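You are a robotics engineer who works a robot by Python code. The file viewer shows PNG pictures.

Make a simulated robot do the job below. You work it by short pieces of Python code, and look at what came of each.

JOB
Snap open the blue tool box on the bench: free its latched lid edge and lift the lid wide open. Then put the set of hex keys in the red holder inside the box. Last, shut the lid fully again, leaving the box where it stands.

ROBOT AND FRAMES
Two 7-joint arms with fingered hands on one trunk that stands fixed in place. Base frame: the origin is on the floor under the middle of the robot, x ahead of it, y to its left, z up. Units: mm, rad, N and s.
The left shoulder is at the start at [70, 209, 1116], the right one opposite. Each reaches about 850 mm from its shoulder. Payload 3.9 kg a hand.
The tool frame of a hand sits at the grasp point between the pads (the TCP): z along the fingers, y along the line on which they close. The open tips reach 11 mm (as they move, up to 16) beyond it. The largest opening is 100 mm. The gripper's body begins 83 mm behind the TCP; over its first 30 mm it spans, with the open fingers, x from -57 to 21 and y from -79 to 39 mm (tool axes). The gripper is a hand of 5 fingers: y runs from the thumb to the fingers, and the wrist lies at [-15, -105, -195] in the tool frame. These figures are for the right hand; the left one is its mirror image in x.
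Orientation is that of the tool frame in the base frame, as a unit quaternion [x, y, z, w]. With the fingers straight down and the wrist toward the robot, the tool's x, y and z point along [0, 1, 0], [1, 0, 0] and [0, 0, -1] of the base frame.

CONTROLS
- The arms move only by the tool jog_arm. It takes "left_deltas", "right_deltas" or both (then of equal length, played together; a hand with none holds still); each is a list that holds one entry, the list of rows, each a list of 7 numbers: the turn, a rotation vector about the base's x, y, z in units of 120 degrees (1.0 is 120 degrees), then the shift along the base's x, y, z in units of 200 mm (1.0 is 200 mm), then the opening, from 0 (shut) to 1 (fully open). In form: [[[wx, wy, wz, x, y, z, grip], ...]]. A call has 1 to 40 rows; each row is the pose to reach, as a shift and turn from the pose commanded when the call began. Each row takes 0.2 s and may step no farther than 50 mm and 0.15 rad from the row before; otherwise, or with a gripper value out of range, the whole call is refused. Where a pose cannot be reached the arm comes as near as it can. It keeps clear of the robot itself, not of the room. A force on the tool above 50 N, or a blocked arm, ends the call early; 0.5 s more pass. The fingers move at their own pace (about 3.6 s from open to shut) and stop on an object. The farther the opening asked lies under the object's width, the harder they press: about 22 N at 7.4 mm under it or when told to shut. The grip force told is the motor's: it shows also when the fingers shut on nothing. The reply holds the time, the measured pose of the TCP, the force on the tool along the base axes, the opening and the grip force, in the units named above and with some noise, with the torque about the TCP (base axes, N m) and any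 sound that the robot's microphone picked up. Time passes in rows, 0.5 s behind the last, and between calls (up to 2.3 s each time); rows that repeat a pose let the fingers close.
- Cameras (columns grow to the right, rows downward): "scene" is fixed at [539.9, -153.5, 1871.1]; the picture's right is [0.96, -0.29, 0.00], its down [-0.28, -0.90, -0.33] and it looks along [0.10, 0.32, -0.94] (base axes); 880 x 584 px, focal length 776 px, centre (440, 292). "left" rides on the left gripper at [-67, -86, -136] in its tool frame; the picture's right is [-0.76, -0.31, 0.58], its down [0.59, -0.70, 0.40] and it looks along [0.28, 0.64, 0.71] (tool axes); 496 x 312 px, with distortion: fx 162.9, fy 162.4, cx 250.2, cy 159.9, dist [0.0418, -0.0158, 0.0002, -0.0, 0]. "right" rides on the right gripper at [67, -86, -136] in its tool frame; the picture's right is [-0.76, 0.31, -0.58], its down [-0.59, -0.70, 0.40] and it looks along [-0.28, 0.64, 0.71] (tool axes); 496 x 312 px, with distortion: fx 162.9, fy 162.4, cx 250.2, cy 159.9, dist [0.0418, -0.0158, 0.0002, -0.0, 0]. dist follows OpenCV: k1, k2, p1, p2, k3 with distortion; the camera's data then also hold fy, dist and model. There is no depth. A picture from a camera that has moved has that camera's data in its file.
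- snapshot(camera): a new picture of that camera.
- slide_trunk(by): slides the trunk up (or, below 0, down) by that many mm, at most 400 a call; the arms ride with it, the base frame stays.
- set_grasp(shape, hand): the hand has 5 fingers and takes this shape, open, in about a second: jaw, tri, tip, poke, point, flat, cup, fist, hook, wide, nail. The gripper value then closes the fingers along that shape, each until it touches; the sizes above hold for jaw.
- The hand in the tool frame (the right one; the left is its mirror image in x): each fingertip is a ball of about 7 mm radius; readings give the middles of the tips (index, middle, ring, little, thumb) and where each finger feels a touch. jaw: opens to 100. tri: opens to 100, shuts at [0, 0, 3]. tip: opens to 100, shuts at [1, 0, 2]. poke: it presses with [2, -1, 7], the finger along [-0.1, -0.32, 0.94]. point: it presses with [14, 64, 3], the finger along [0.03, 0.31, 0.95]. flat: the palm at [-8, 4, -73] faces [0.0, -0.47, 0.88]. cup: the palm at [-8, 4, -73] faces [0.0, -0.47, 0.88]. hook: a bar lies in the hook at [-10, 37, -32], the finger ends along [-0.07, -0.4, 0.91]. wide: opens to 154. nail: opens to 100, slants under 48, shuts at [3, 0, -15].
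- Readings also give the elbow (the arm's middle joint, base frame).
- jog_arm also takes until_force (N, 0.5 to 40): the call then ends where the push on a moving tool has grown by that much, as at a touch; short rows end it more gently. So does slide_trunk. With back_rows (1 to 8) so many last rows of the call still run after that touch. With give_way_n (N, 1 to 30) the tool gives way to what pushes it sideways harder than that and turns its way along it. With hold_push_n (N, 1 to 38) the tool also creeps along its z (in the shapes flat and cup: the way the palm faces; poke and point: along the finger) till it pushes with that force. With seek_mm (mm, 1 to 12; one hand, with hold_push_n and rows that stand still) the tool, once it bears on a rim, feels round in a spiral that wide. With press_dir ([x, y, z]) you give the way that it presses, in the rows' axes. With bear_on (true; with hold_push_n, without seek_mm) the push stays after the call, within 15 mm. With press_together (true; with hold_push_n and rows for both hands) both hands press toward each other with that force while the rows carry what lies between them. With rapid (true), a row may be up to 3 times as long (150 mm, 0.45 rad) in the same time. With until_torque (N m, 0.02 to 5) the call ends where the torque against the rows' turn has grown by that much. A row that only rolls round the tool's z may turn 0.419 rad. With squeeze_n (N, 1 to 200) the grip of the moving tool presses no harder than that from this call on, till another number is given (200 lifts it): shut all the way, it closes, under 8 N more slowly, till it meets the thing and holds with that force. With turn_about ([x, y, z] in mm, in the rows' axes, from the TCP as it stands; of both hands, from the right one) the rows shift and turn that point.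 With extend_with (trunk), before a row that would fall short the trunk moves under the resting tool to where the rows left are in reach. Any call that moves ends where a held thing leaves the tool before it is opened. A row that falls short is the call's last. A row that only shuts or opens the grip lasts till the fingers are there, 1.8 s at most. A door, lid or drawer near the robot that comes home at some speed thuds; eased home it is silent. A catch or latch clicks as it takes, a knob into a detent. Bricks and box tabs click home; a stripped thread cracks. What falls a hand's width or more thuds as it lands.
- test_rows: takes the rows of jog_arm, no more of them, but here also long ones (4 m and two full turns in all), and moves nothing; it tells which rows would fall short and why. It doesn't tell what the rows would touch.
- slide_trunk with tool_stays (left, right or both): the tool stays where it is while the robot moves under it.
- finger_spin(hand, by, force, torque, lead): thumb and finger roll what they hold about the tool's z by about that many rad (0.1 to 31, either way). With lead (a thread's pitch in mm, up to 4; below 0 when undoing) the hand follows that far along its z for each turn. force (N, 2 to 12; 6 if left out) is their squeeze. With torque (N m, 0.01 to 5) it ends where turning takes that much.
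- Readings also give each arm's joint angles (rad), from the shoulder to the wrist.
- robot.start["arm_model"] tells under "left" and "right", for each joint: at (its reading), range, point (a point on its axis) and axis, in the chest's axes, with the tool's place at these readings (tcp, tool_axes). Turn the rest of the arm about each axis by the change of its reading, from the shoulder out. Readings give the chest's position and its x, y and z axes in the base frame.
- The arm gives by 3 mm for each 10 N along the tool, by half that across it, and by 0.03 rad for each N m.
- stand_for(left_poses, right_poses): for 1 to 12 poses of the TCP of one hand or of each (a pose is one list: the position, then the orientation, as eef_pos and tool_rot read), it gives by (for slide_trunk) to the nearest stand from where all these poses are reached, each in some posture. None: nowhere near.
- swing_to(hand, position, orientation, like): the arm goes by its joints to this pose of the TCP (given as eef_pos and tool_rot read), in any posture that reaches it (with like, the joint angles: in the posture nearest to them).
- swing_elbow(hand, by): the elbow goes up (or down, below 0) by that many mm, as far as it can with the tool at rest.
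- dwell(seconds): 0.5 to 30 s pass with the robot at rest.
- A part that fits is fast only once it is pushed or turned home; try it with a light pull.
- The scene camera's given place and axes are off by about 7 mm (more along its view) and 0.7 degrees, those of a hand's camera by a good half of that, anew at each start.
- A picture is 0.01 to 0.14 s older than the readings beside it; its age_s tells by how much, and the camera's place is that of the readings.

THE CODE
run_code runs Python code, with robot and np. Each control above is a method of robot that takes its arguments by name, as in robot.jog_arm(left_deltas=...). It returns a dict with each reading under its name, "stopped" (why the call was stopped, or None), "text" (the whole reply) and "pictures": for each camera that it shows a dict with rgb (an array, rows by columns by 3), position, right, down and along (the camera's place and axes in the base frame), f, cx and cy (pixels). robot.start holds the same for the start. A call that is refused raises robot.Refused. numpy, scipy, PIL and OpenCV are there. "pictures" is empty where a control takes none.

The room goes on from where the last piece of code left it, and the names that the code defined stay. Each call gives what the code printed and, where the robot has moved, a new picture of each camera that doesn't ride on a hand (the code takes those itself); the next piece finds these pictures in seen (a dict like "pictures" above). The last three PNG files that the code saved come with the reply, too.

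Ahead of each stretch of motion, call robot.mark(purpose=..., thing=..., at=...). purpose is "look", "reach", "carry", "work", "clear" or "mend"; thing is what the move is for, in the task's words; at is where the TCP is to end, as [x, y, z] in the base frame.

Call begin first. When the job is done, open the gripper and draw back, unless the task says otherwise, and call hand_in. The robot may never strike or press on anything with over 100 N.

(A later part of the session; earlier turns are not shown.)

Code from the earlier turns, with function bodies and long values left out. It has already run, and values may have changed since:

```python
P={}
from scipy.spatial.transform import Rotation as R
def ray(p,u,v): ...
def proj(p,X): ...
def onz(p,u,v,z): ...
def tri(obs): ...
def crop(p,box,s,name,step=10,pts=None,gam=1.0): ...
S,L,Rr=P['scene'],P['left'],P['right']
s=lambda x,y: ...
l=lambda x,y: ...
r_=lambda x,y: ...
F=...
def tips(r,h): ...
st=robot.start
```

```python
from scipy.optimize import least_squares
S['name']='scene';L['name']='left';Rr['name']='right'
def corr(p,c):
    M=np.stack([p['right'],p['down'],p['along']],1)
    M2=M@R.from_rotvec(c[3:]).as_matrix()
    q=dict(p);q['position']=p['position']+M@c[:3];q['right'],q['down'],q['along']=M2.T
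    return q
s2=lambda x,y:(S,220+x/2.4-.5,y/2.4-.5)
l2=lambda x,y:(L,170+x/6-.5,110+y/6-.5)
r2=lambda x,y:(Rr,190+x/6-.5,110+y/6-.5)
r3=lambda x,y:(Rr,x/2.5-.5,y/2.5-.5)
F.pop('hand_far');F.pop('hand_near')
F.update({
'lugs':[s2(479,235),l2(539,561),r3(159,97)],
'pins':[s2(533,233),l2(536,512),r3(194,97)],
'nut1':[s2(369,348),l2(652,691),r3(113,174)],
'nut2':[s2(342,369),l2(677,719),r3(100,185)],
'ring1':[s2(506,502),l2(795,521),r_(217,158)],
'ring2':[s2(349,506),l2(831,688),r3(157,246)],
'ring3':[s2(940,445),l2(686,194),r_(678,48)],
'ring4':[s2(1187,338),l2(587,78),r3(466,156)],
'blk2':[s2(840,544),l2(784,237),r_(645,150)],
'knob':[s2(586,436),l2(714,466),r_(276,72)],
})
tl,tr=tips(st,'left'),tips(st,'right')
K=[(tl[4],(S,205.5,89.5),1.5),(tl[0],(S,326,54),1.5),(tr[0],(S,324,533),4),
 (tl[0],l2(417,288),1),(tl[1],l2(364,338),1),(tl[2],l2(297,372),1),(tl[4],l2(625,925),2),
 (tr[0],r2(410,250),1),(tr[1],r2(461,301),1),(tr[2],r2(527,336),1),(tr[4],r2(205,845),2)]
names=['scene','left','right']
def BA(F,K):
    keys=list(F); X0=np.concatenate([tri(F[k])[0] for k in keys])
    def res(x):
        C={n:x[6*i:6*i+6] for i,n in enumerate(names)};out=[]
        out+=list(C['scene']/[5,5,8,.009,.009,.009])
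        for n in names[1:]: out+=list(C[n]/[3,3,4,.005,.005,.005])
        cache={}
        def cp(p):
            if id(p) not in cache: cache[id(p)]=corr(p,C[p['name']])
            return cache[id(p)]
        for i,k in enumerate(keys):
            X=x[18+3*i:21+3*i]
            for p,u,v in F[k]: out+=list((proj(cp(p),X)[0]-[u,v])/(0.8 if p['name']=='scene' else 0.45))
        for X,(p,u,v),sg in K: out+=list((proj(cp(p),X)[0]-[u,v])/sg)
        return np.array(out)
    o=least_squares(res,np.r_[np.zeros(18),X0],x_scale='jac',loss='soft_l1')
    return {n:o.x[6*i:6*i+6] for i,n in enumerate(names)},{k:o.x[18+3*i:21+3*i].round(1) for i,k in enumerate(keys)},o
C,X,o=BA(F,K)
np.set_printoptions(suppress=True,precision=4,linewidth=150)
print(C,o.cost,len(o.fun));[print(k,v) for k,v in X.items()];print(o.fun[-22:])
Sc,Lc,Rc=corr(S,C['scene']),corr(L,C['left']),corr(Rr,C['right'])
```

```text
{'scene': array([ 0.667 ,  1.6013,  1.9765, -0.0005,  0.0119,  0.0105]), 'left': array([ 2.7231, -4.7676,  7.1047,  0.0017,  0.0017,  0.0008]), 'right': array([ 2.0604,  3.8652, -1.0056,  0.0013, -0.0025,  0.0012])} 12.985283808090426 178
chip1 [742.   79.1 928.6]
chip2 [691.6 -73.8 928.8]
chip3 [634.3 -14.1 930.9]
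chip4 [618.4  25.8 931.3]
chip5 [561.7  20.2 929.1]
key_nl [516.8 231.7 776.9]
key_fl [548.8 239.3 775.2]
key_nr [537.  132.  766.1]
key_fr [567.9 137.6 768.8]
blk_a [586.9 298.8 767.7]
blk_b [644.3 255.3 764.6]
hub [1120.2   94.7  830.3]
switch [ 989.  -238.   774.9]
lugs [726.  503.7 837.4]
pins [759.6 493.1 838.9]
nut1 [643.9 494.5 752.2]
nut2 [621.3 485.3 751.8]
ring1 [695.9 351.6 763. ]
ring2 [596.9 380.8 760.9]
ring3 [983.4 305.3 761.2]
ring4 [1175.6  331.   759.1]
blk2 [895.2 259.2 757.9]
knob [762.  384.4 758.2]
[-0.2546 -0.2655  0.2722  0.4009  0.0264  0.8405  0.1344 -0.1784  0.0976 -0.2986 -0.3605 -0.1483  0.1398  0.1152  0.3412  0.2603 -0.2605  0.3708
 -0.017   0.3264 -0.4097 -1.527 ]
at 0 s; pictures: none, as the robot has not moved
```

```python
def sz(x,y,z): return onz(Sc,*s(x,y)[1:],z).round(1)
print('back edge',sz(300,515,905),sz(1000,133,905))
print('near edge',sz(232,660,895),sz(430,1030,895))
print('far edge',sz(1170,155,912),sz(1380,455,912))
print('front edge',sz(800,917,890),sz(1100,747,890))
c5=lambda x,y,z: onz(Sc,440+x/5-.5,360+y/5-.5,z).round(1)
for z in (880,890,900): print('tab',c5(645,546,z),c5(658,563,z),c5(886,432,z),c5(877,411,z))
print('latch',c5(325,750,880),c5(460,668,880),c5(1095,305,880),c5(1220,229,880))
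print('panel',sz(292,622,930),sz(485,521,930),sz(669,845,930),sz(468,957,930),sz(966,262,930),sz(1141,169,930),sz(1340,468,930),sz(1160,566,930))
print('handle',sz(606,638,930),sz(636,682,930),sz(1035,455,930),sz(700,585,950),sz(720,630,945))
rz=lambda x,y,z: onz(Rc,*r_(x,y)[1:],z).round(1)
print('base',rz(490,712,749),rz(825,853,749), onz(Lc,*l(830,1028)[1:],749))
for z in (870,880,890,900): print('seam',z,rz(560,650,z),rz(850,785,z))
print('rest',tri([(Sc,440+1368/5-.5,360+480/5-.5),(Lc,*l(617,118)[1:]),(Rc,*r_(1195,455)[1:])]))
print('rest',tri([(Sc,440+1468/5-.5,360+417/5-.5),(Lc,*l(552,101)[1:]),(Rc,*r_(1207,425)[1:])]))
print('bench edge',onz(Sc,160,30,749),onz(Sc,440,583,749))
print('vise',[onz(Rc,*r2(x,y)[1:],z).round() for x,y,z in[(240,505,755),(188,665,755),(330,513,830),(280,630,880),(360,665,880)]])
print('torch',onz(Rc,*r2(385,430)[1:],749),tri([(Rc,*r2(462,385)[1:]),(Lc,1220/2.5,62/2.5)]),tri([(Rc,*r2(403,302)[1:]),(Sc,669,575)]))
```

```text
back edge [578.3  84.8 905. ] [877.5 147.  905. ]
near edge [539.6  43.3 895. ] [ 568.3 -101.   895. ]
far edge [933.3 116.9 912. ] [960.3 -15.2 912. ]
front edge [ 704.4 -104.   890. ] [828.2 -80.9 890. ]
tab [735.9 -96.6 880. ] [ 737.5 -101.5  880. ] [804.3 -88.7 880. ] [804.1 -83.1 880. ]
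tab [733.9 -97.2 890. ] [ 735.5 -102.   890. ] [801.6 -89.4 890. ] [801.4 -83.9 890. ]
tab [732.  -97.8 900. ] [ 733.5 -102.6  900. ] [798.9 -90.1 900. ] [798.7 -84.6 900. ]
latch [ 643.1 -118.7  880. ] [ 681.5 -110.4  880. ] [867.5 -75.1 880. ] [906.  -66.8 880. ]
panel [563.4  42.7 930. ] [639.1  56.6 930. ] [663.5 -70.  930. ] [586.7 -84.3 930. ] [837.8  95.5 930. ] [913.4 109.9 930. ] [936.7 -17.9 930. ] [861.2 -31.3 930. ]
handle [666.3   3.9 930. ] [671.2 -13.9 930. ] [834.4  19.8 930. ] [700.5   8.1 950. ] [702.6  -7.9 945. ]
base [544.9  63.  749. ] [ 582.4 -112.   749. ] [546.6414  62.3641 749.    ]
seam 870 [542.4  40.7 870. ] [568.9 -92.2 870. ]
seam 880 [538.3  38.8 880. ] [564.4 -91.6 880. ]
seam 890 [534.3  36.9 890. ] [559.8 -91.  890. ]
seam 900 [530.3  35.  900. ] [555.3 -90.4 900. ]
rest (array([ 927.6, -137.4,  848.9]), [1.0, 1.3, 1.9])
rest (array([ 959.6, -130.9,  850. ]), [1.5, 1.3, 2.6])
bench edge [353.8973 824.9389 749.    ] [ 541.8125 -177.8388  749.    ]
vise [array([ 682., -269.,  755.]), array([ 561., -292.,  755.]), array([ 680., -308.,  830.]), array([ 564., -290.,  880.]), array([ 576., -349.,  880.])]
torch [ 831.5715 -356.8402  749.    ] (array([ 841.3, -358.4,  848.5]), [1.0, 1.0]) (array([ 792.5, -246.7,  929.3]), [1.0, 1.0])
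at 0 s; pictures: none, as the robot has not moved
```

```python
def totool(r,h,X): return R.from_quat(r[h+'_tool_rot']).inv().apply(np.array(X)-r[h+'_eef_pos']).round(1)
for n,a,b in [('thumb IP cap',(198.7,82),(268.3,262)),('index PIP cap',(310,41),(225.5,145.5)),('thumb MCP',(203,48),(226,246)),('index MCP',(284,11),(190,137))]:
    Xx,e=tri([(Sc,*a),(Lc,*b)]);print(n,totool(st,'left',Xx),e)
crop(L,(380,0,496,90),10,'a.png')
crop(Rr,(205,135,290,250),9,'b.png')
crop(S,(0,0,240,120),6,'c.png',pts=[Lc['position']])
```

```text
thumb IP cap [ -9.1 -59.4 -21.2] [0.1, 0.1]
index PIP cap [-14.9  42.3 -36.5] [0.3, 0.3]
thumb MCP [  2.9 -45.  -45.3] [0.4, 0.4]
index MCP [-10.7  27.7 -76.1] [0.1, 0.1]
at 0 s; pictures: a.png, b.png, c.png
```

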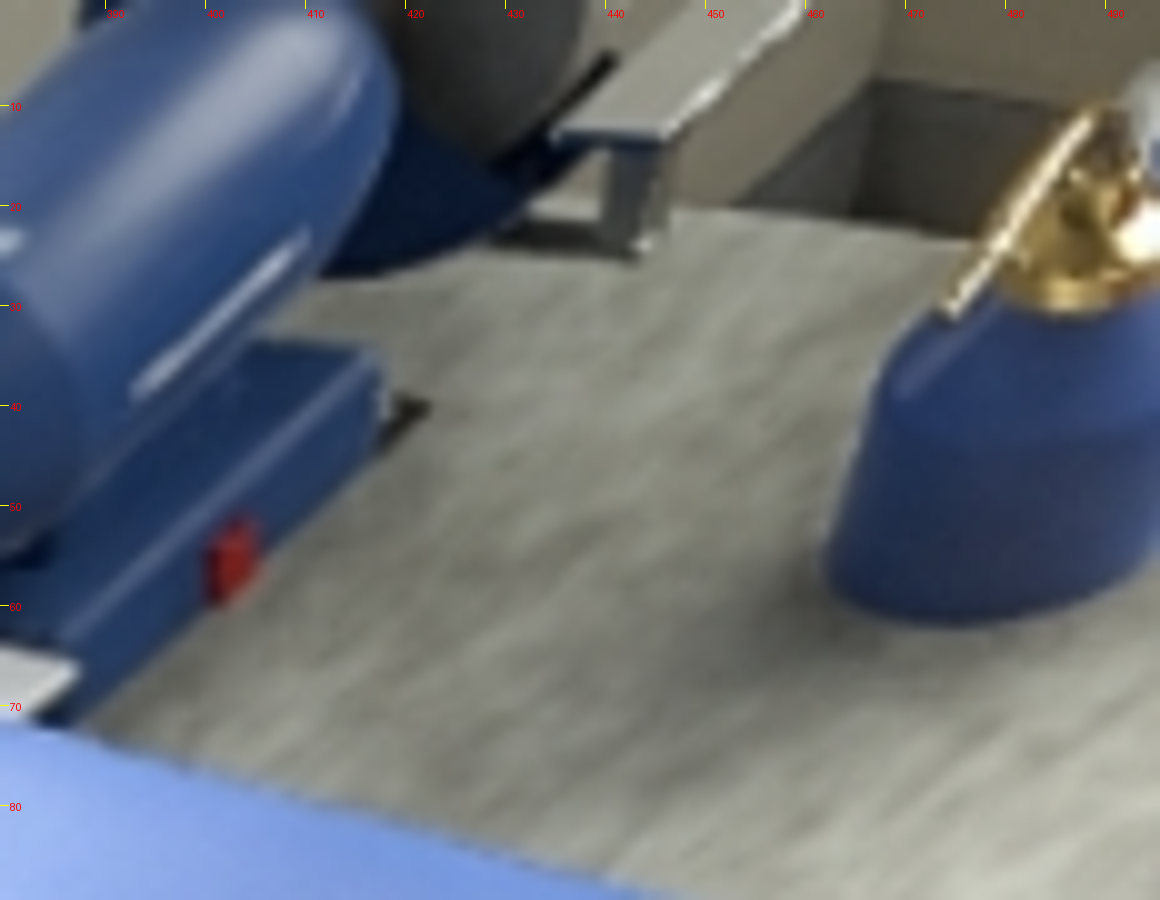

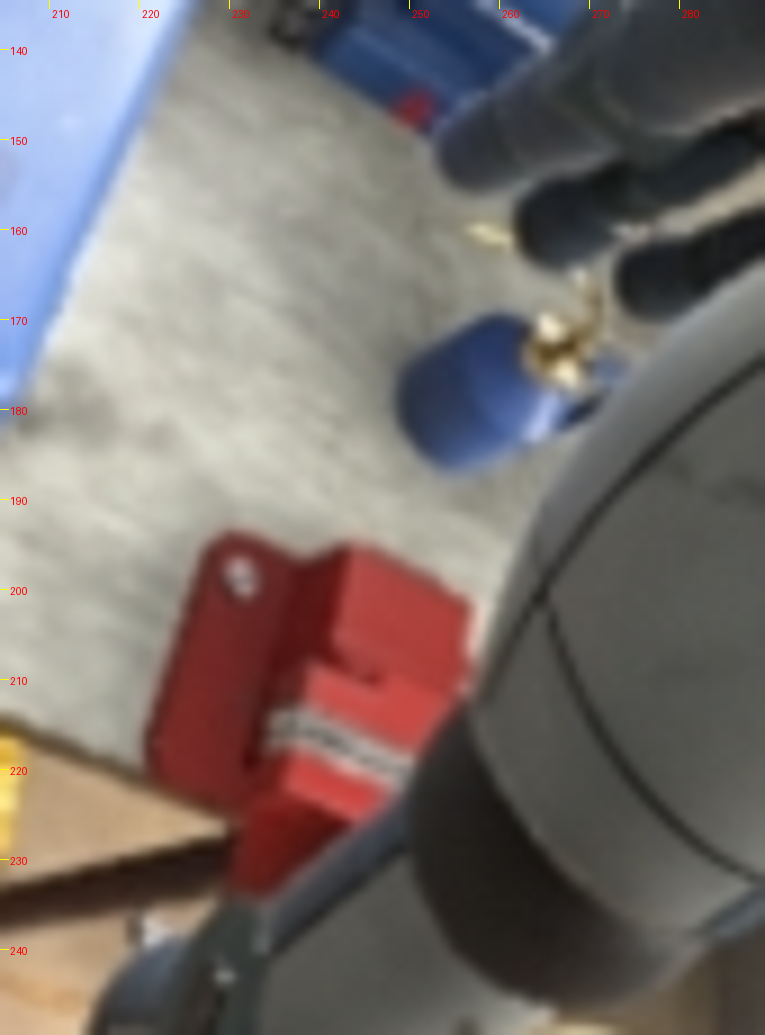

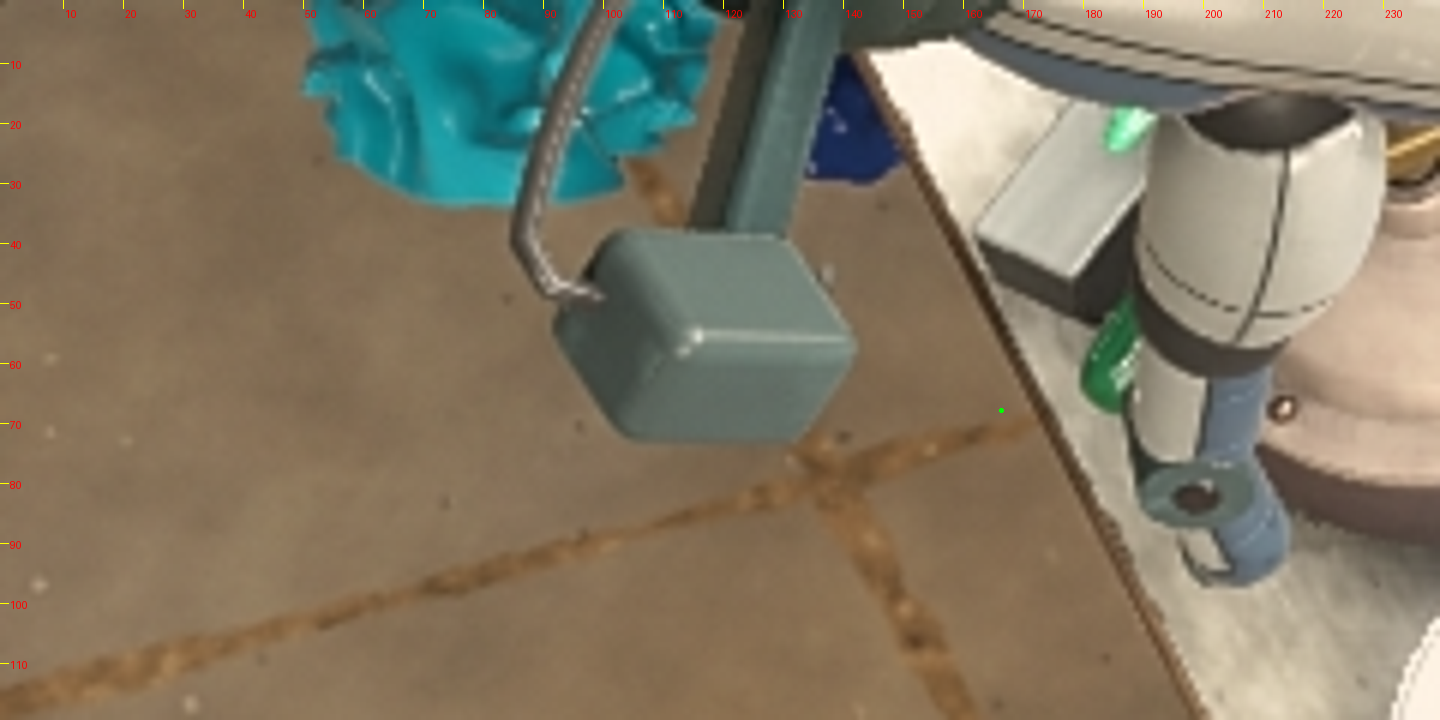

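```python
from scipy.spatial.transform import Slerp
from scipy.interpolate import PchipInterpolator
yaw=np.radians(10.9); RB=R.from_rotvec([0,0,yaw]); OB=np.array([750.,13.,0])
B=lambda u,v,w: OB+RB.apply([u,v,w])
toB=lambda X: RB.inv().apply(np.array(X)-OB)
def ori(a,t,rho=0):
    a,t,rho=np.radians([a,t,rho])
    z=np.array([np.cos(t)*np.cos(a),np.cos(t)*np.sin(a),-np.sin(t)]);y=np.array([np.sin(t)*np.cos(a),np.sin(t)*np.sin(a),np.cos(t)])
    return RB*R.from_matrix(np.stack([np.cross(y,z),y,z],1))*R.from_rotvec([0,0,-rho])
cmd={h:[np.array(st[h+'_eef_pos']),R.from_quat(st[h+'_tool_rot']),1.0] for h in('left','right')}
def rows(h,poses):
    p0,r0,_=cmd[h]
    return [[[*map(float,(r*r0.inv()).as_rotvec()/np.radians(120)),*map(float,(p-p0)/200),float(np.clip(g,0,1))] for p,r,g in poses]]
def ease(n,k=0.25):
    t=np.linspace(0,1,1001);v=np.minimum(1,np.minimum(t,1-t)/k)+0.05;c=np.cumsum(v);c=(c-c[0])/(c[-1]-c[0])
    return np.interp(np.arange(1,n+1)/n,t,c)
def path(h,way,n,k=0.25,start=None):
    W=[start or cmd[h]]+way
    d=[0]+[max(np.linalg.norm(b[0]-a[0]),(b[1]*a[1].inv()).magnitude()*330,1e-3) for a,b in zip(W,W[1:])]
    d=np.cumsum(d)/sum(d)
    f=PchipInterpolator(d,np.array([np.r_[w[0],(w[1]*W[0][1].inv()).as_rotvec(),w[2]] for w in W]))
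    return [(x[:3],R.from_rotvec(x[3:6])*W[0][1],x[6]) for x in f(ease(n,k))]
def show(r,hs=('left','right')):
    print('t',r['clock'],'stopped:',r['stopped'])
    for ln in r['text'].split('\n'):
        if any(ln.startswith(h) for h in hs) or not(ln.startswith('left') or ln.startswith('right') or ln.startswith('chest axes') or ln.startswith('clock') or ln.startswith('trunk')): print('  ',ln)
def go(left=None,right=None,test=False,quiet=False,**kw):
    global last
    a={};D={'left':left,'right':right}
    for h,p in D.items():
        if p is not None: a[h+'_deltas']=rows(h,p)
    if test:
        r=robot.test_rows(**a);print(r['text']);return r
    r=robot.jog_arm(**a,**kw);last=r
    for h,p in D.items():
        if p is not None:
            cmd[h]=list(p[-1]) if r['stopped'] is None else [np.array(r[h+'_eef_pos']),R.from_quat(r[h+'_tool_rot']),p[-1][2]]
    if not quiet: show(r,[h for h in D if D[h] is not None])
    return r
def snap(c):
    r=robot.snapshot(camera=c);p=r['pictures'][c];p['name']=c
    return p,corr(p,C[c])
AM=st['arm_model']
def fk(h,q,chest=np.array([-0.6,-0.4,1116.1])):
    m=AM[h];Rm=np.eye(3);t=np.zeros(3);pts=[]
    for i in range(7):
        p=np.array(m['point'][i]);pts.append(Rm@p+t+chest)
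        Ri=R.from_rotvec(np.array(m['axis'][i])*(q[i]-m['at'][i])).as_matrix()
        t=t+Rm@(p-Ri@p);Rm=Rm@Ri
    return Rm@np.array(m['tcp'])+t+chest,R.from_matrix(Rm@np.array(m['tool_axes']).T),np.array(pts)
q=np.array(AM['right']['at'])
for e in (0.035,0.2,0.4,0.6,0.8,1.0):
    q[3]=e;pp=fk('right',q)[2];print(e,np.linalg.norm(pp[5]-pp[1]))
Rtab=ori(35,38,4)
thumb=lambda g: np.array([0,-8-50*g,3.])
pre_r=B(-50,-160,872)-Rtab.apply(thumb(0.8))
fin_r=B(-18,-110,870)-Rtab.apply(thumb(0.8))
for p in(pre_r,fin_r):
    w=p+Rtab.apply([-15,-105,-195]);print(p,'wrist',w,np.linalg.norm(w-[70,-209,1116]),'cam',toB(p+Rtab.apply([75,-105,-158])))
kc=np.mean([sz(74,308,770),sz(139,272,770),sz(184,520,770),sz(251,486,770)],0);print(kc,toB(kc),sz(74,308,770),sz(139,272,770),sz(184,520,770),sz(251,486,770))
Rkey=ori(0,90)
pr=path('right',[(pre_r,Rtab,0.8)],16)
pl=path('left',[(np.array([kc[0],kc[1],850]),Rkey,0.6)],16)
go(pl,pr,test=True)
go(None,pr+[(fin_r,Rtab,0.8)],test=True)
```

```text
0.035 625.9625868540465
0.2 627.841302322773
0.4 624.427914213115
0.6 614.8135485684234
0.8 599.0961010267099
1.0 577.4358715041147
[ 747.623  -131.7655  911.5794] wrist [ 612.2641 -303.4719  949.9183] 574.9421046428596 cam [-225.8731 -196.6666  922.1916]
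[769.5909 -76.6165 909.5794] wrist [ 634.232  -248.3229  947.9183] 590.0470342979237 cam [-193.8731 -146.6666  920.1916]
[543.    185.575 770.   ] [-170.6323  208.6043  770.    ] [518.2 234.  770. ] [549.  241.2 770. ] [537.1 130.8 770. ] [567.7 136.3 770. ]
every row is in reach
left fingertips at the last pose, as now bent (base frame): [[599.0, 191.0, 851.0], [598.0, 208.0, 847.0], [596.0, 225.0, 851.0], [589.0, 239.0, 872.0], [487.0, 175.0, 848.0]]
right fingertips at the last pose, as now bent (base frame): [[764.0, -100.0, 954.0], [780.0, -108.0, 954.0], [790.0, -122.0, 958.0], [788.0, -146.0, 968.0], [728.0, -158.0, 864.0]]
every row is in reach
right fingertips at the last pose, as now bent (base frame): [[786.0, -45.0, 952.0], [802.0, -53.0, 952.0], [812.0, -67.0, 956.0], [810.0, -91.0, 966.0], [750.0, -103.0, 862.0]]
at 0 s; pictures: scene
```

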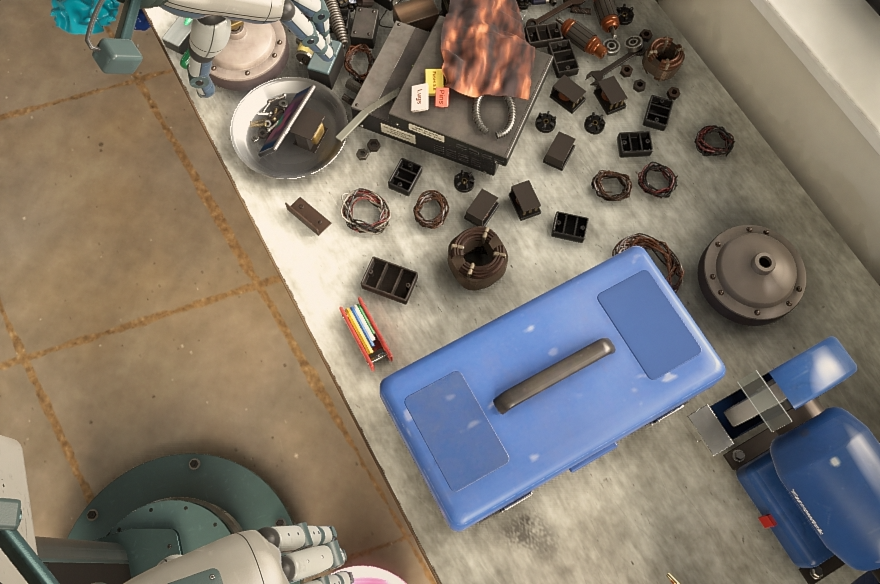

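```python
pre_r=B(-55,-150,898)-Rtab.apply(thumb(0.8))
pr=path('right',[(pre_r,Rtab,0.8)],16)
pl=path('left',[(np.array([kc[0],kc[1],850]),Rkey,0.6)],16)
robot.mark(purpose='reach',thing='latched lid edge of the blue tool box',at=[float(x) for x in pre_r])
r1=go(pl,pr)
R1,R1c=snap('right');L1,L1c=snap('left');S1,S1c=snap('scene')
crop(R1c,(0,0,496,312),3,'r.png',step=20)
crop(L1c,(0,0,496,312),3,'l.png',step=20)
```

```text
t 4.3 stopped: None
   left_eef_pos: [543.7, 185.8, 848.8]
   left_tool_rot: [0.636, 0.771, -0.001, 0.002]
   left_contact_force: [0.6, -0.4, -0.3]
   left_moment: [0.03, 0.0, 0.0]
   left_width: 62.2
   left_finger_force: 0.1
   left_shape: jaw
   left_fingertips: [[-6.0, 36.3, 3.8], [10.7, 36.7, 4.0], [26.8, 37.6, -0.3], [43.5, 38.1, -14.6], [0.6, -36.8, 3.4]]
   left_joint angles: [2.131, 0.862, 0.721, 2.058, -1.883, -1.105, 1.922]
   left_elbow: [251.2, 413.3, 1204.7]
   right_eef_pos: [742.0, -120.2, 938.1]
   right_tool_rot: [0.308, 0.845, 0.399, 0.177]
   right_contact_force: [1.2, 0.6, -0.5]
   right_moment: [0.03, 0.01, -0.02]
   right_width: 81.4
   right_finger_force: 0.1
   right_shape: jaw
   right_fingertips: [[5.9, 47.8, 2.4], [-11.3, 48.0, 3.1], [-26.9, 47.8, 0.9], [-42.9, 46.5, -16.6], [0.2, -47.6, 2.3]]
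   right_joint angles: [1.681, 0.663, 0.906, 1.126, 1.251, -0.78, -2.236]
   right_elbow: [315.4, -367.0, 1125.7]
   left joints allow a turn about the tool's z of: [0.698, -2.094]
   right joints allow a turn about the tool's z of: [0.524, -0.873]
   chest position: [0.5, 0.6, 1117.5]
at 4 s; pictures: scene, r.png, l.png
```

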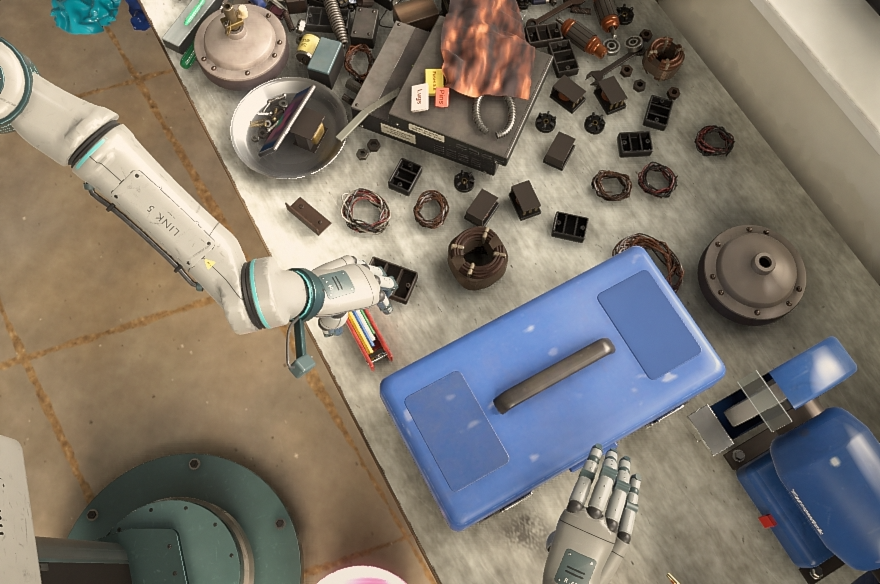

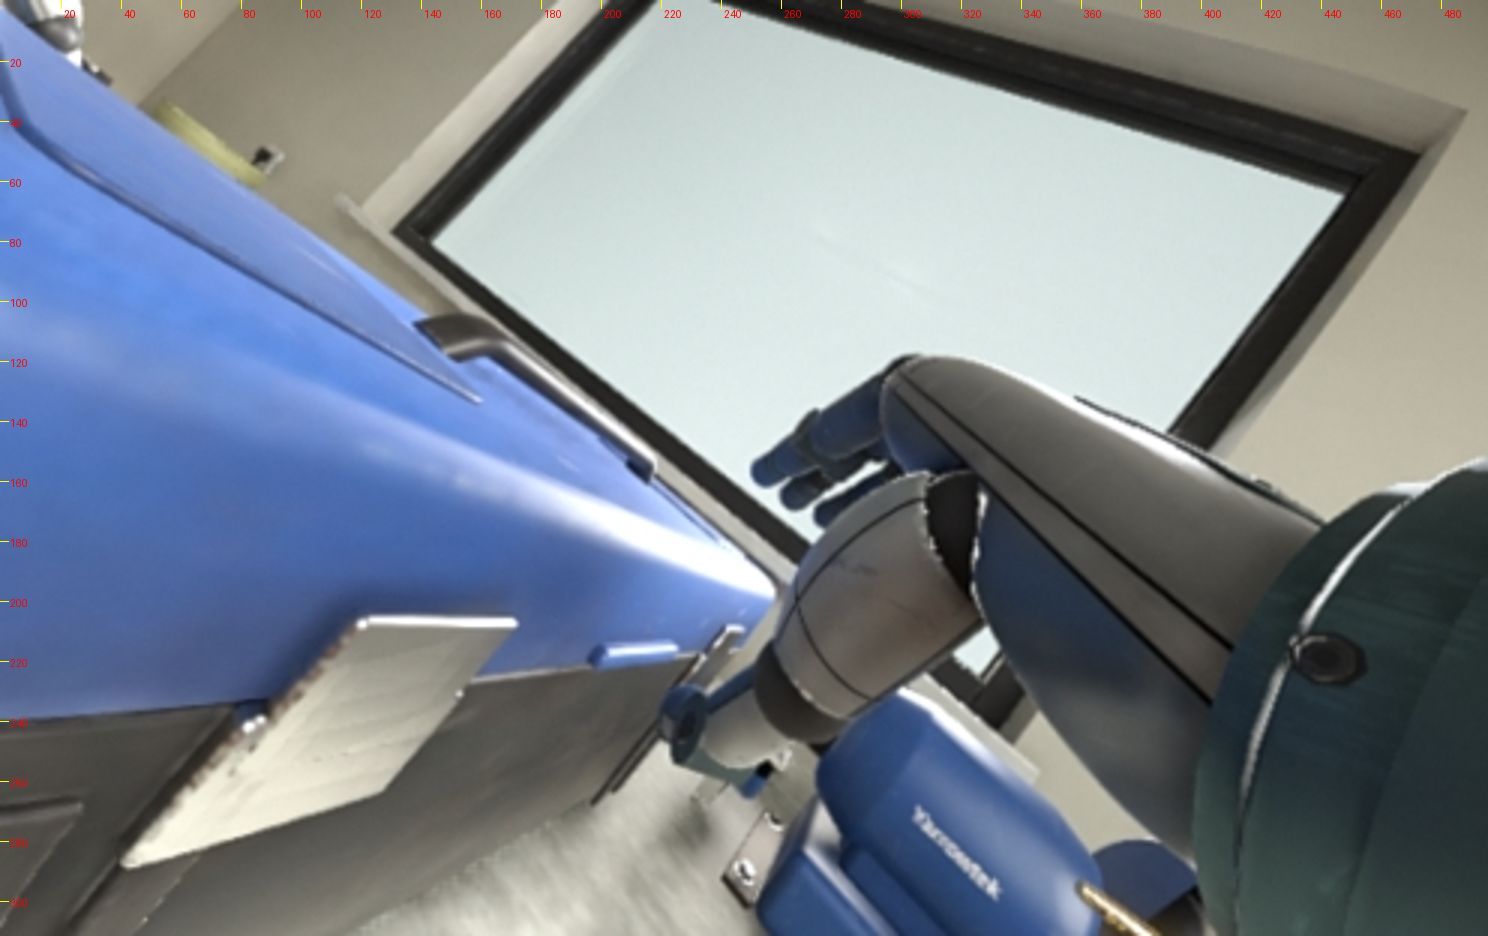

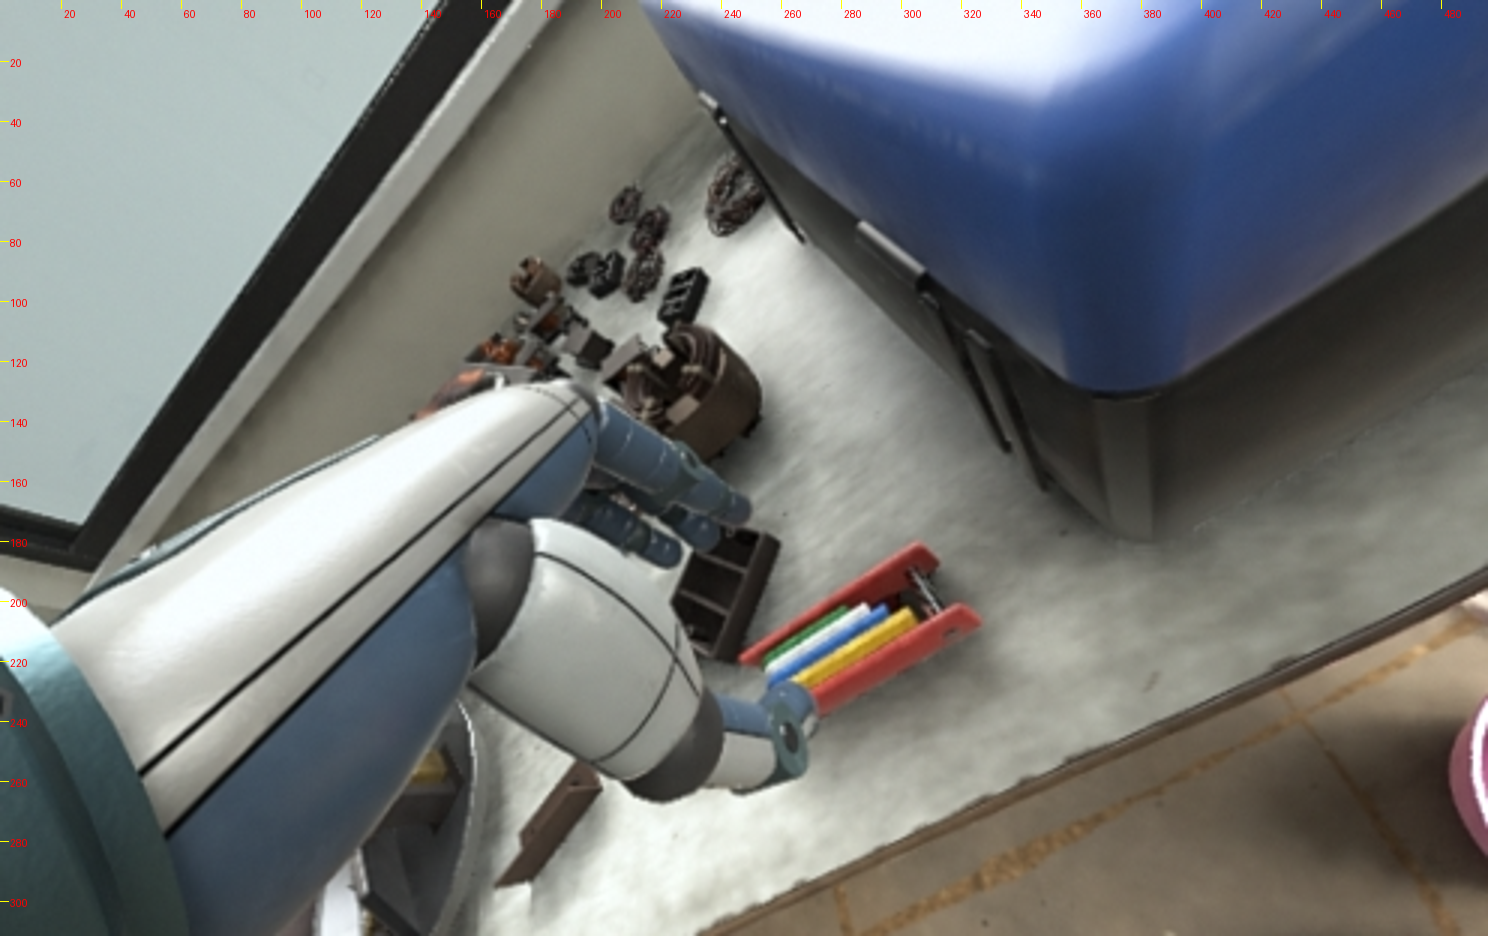

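```python
crop(R1c,(130,90,280,280),7,'r.png',gam=0.8)
crop(L1c,(200,20,400,250),6,'l.png',gam=0.7)
crop(R1c,(0,180,190,312),7,'a.png',gam=0.7)
```

```text
at 4 s; pictures: r.png, l.png, a.png
```

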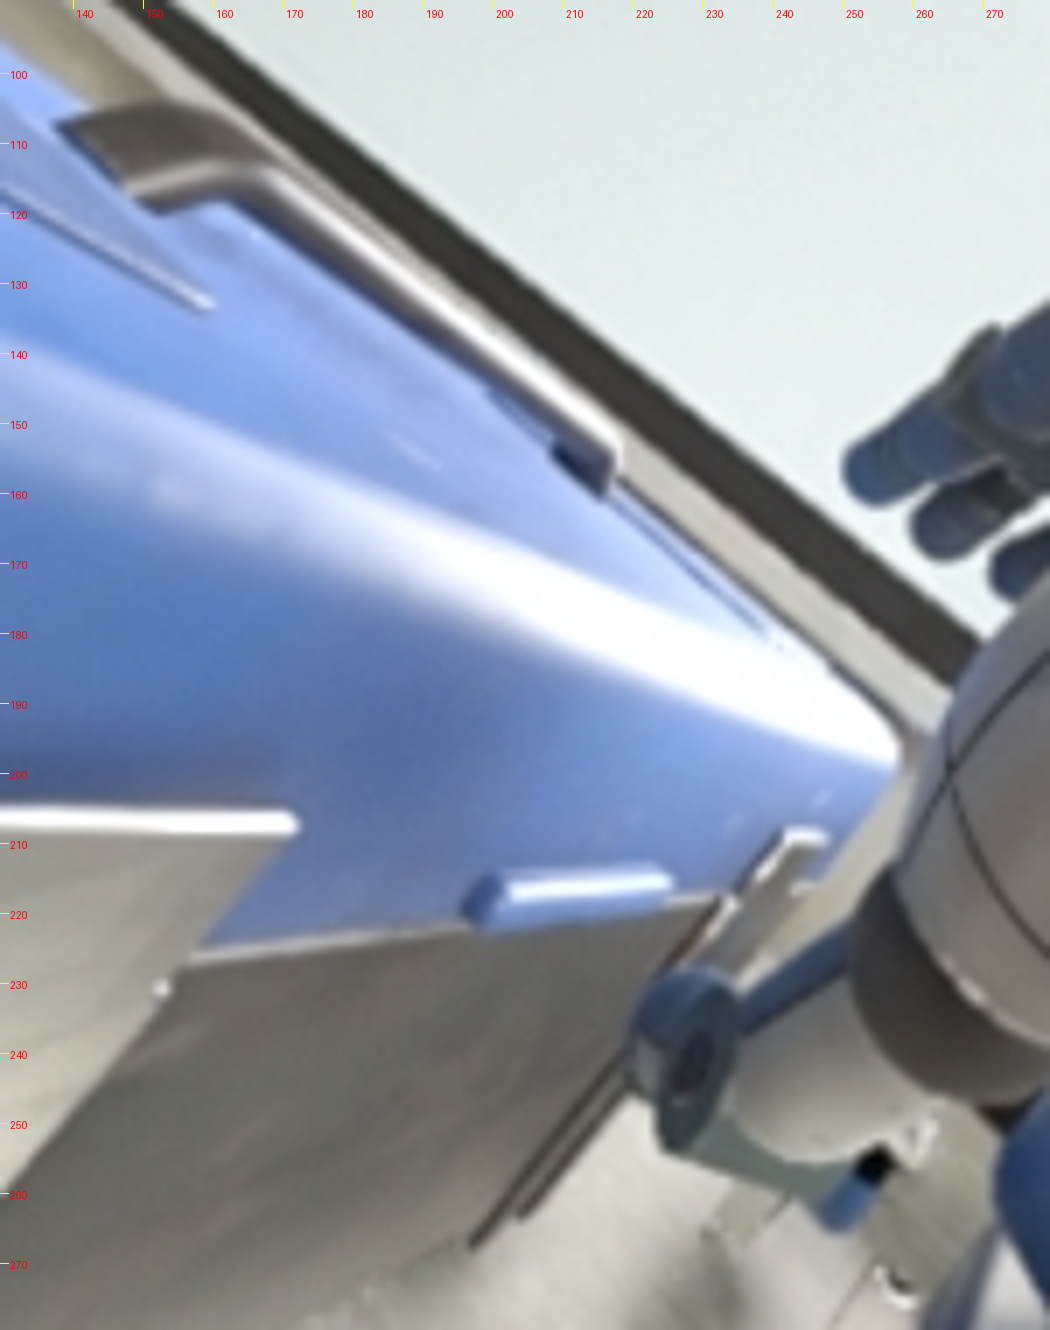

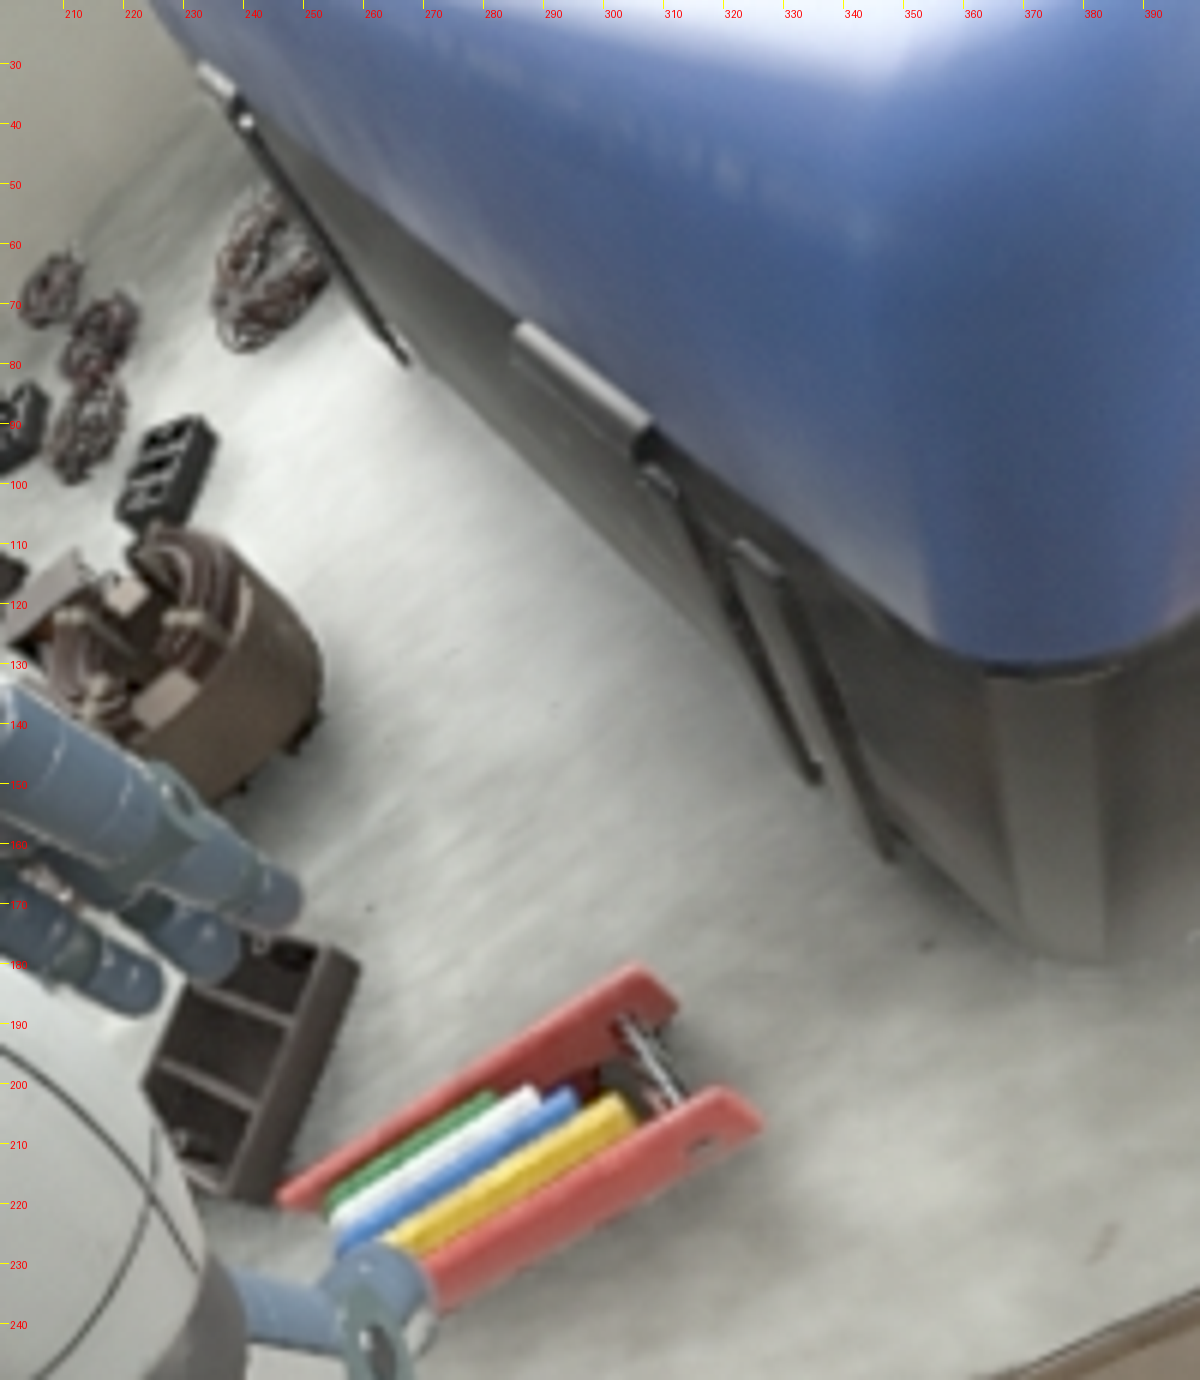

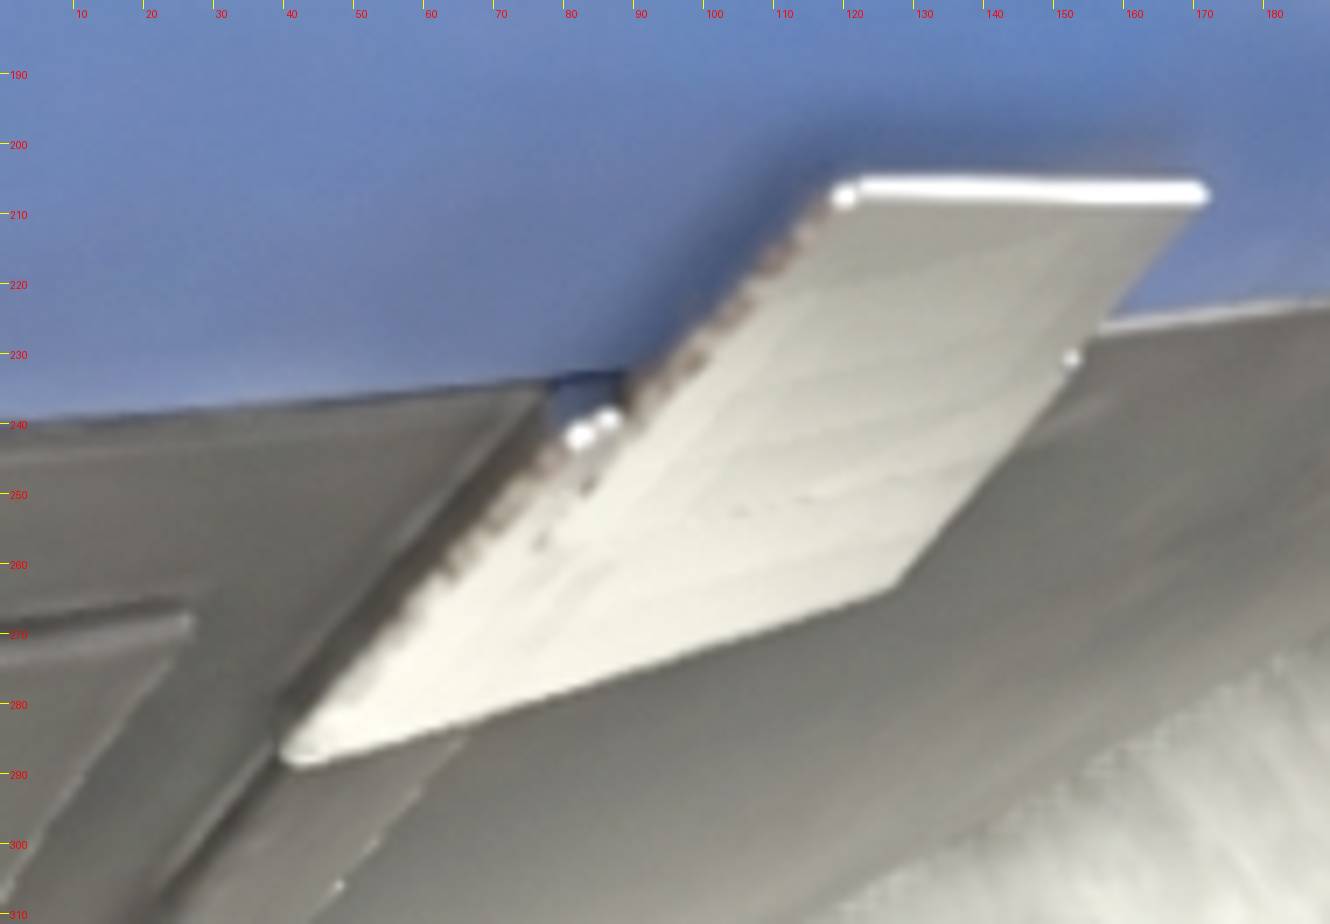

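```python
crop(S1c,(530,420,670,540),9,'a.png',pts=tips(r1,'right'))
crop(S1c,(300,250,430,385),9,'b.png',pts=tips(r1,'left'))
```

```text
at 4 s; pictures: a.png, b.png
```

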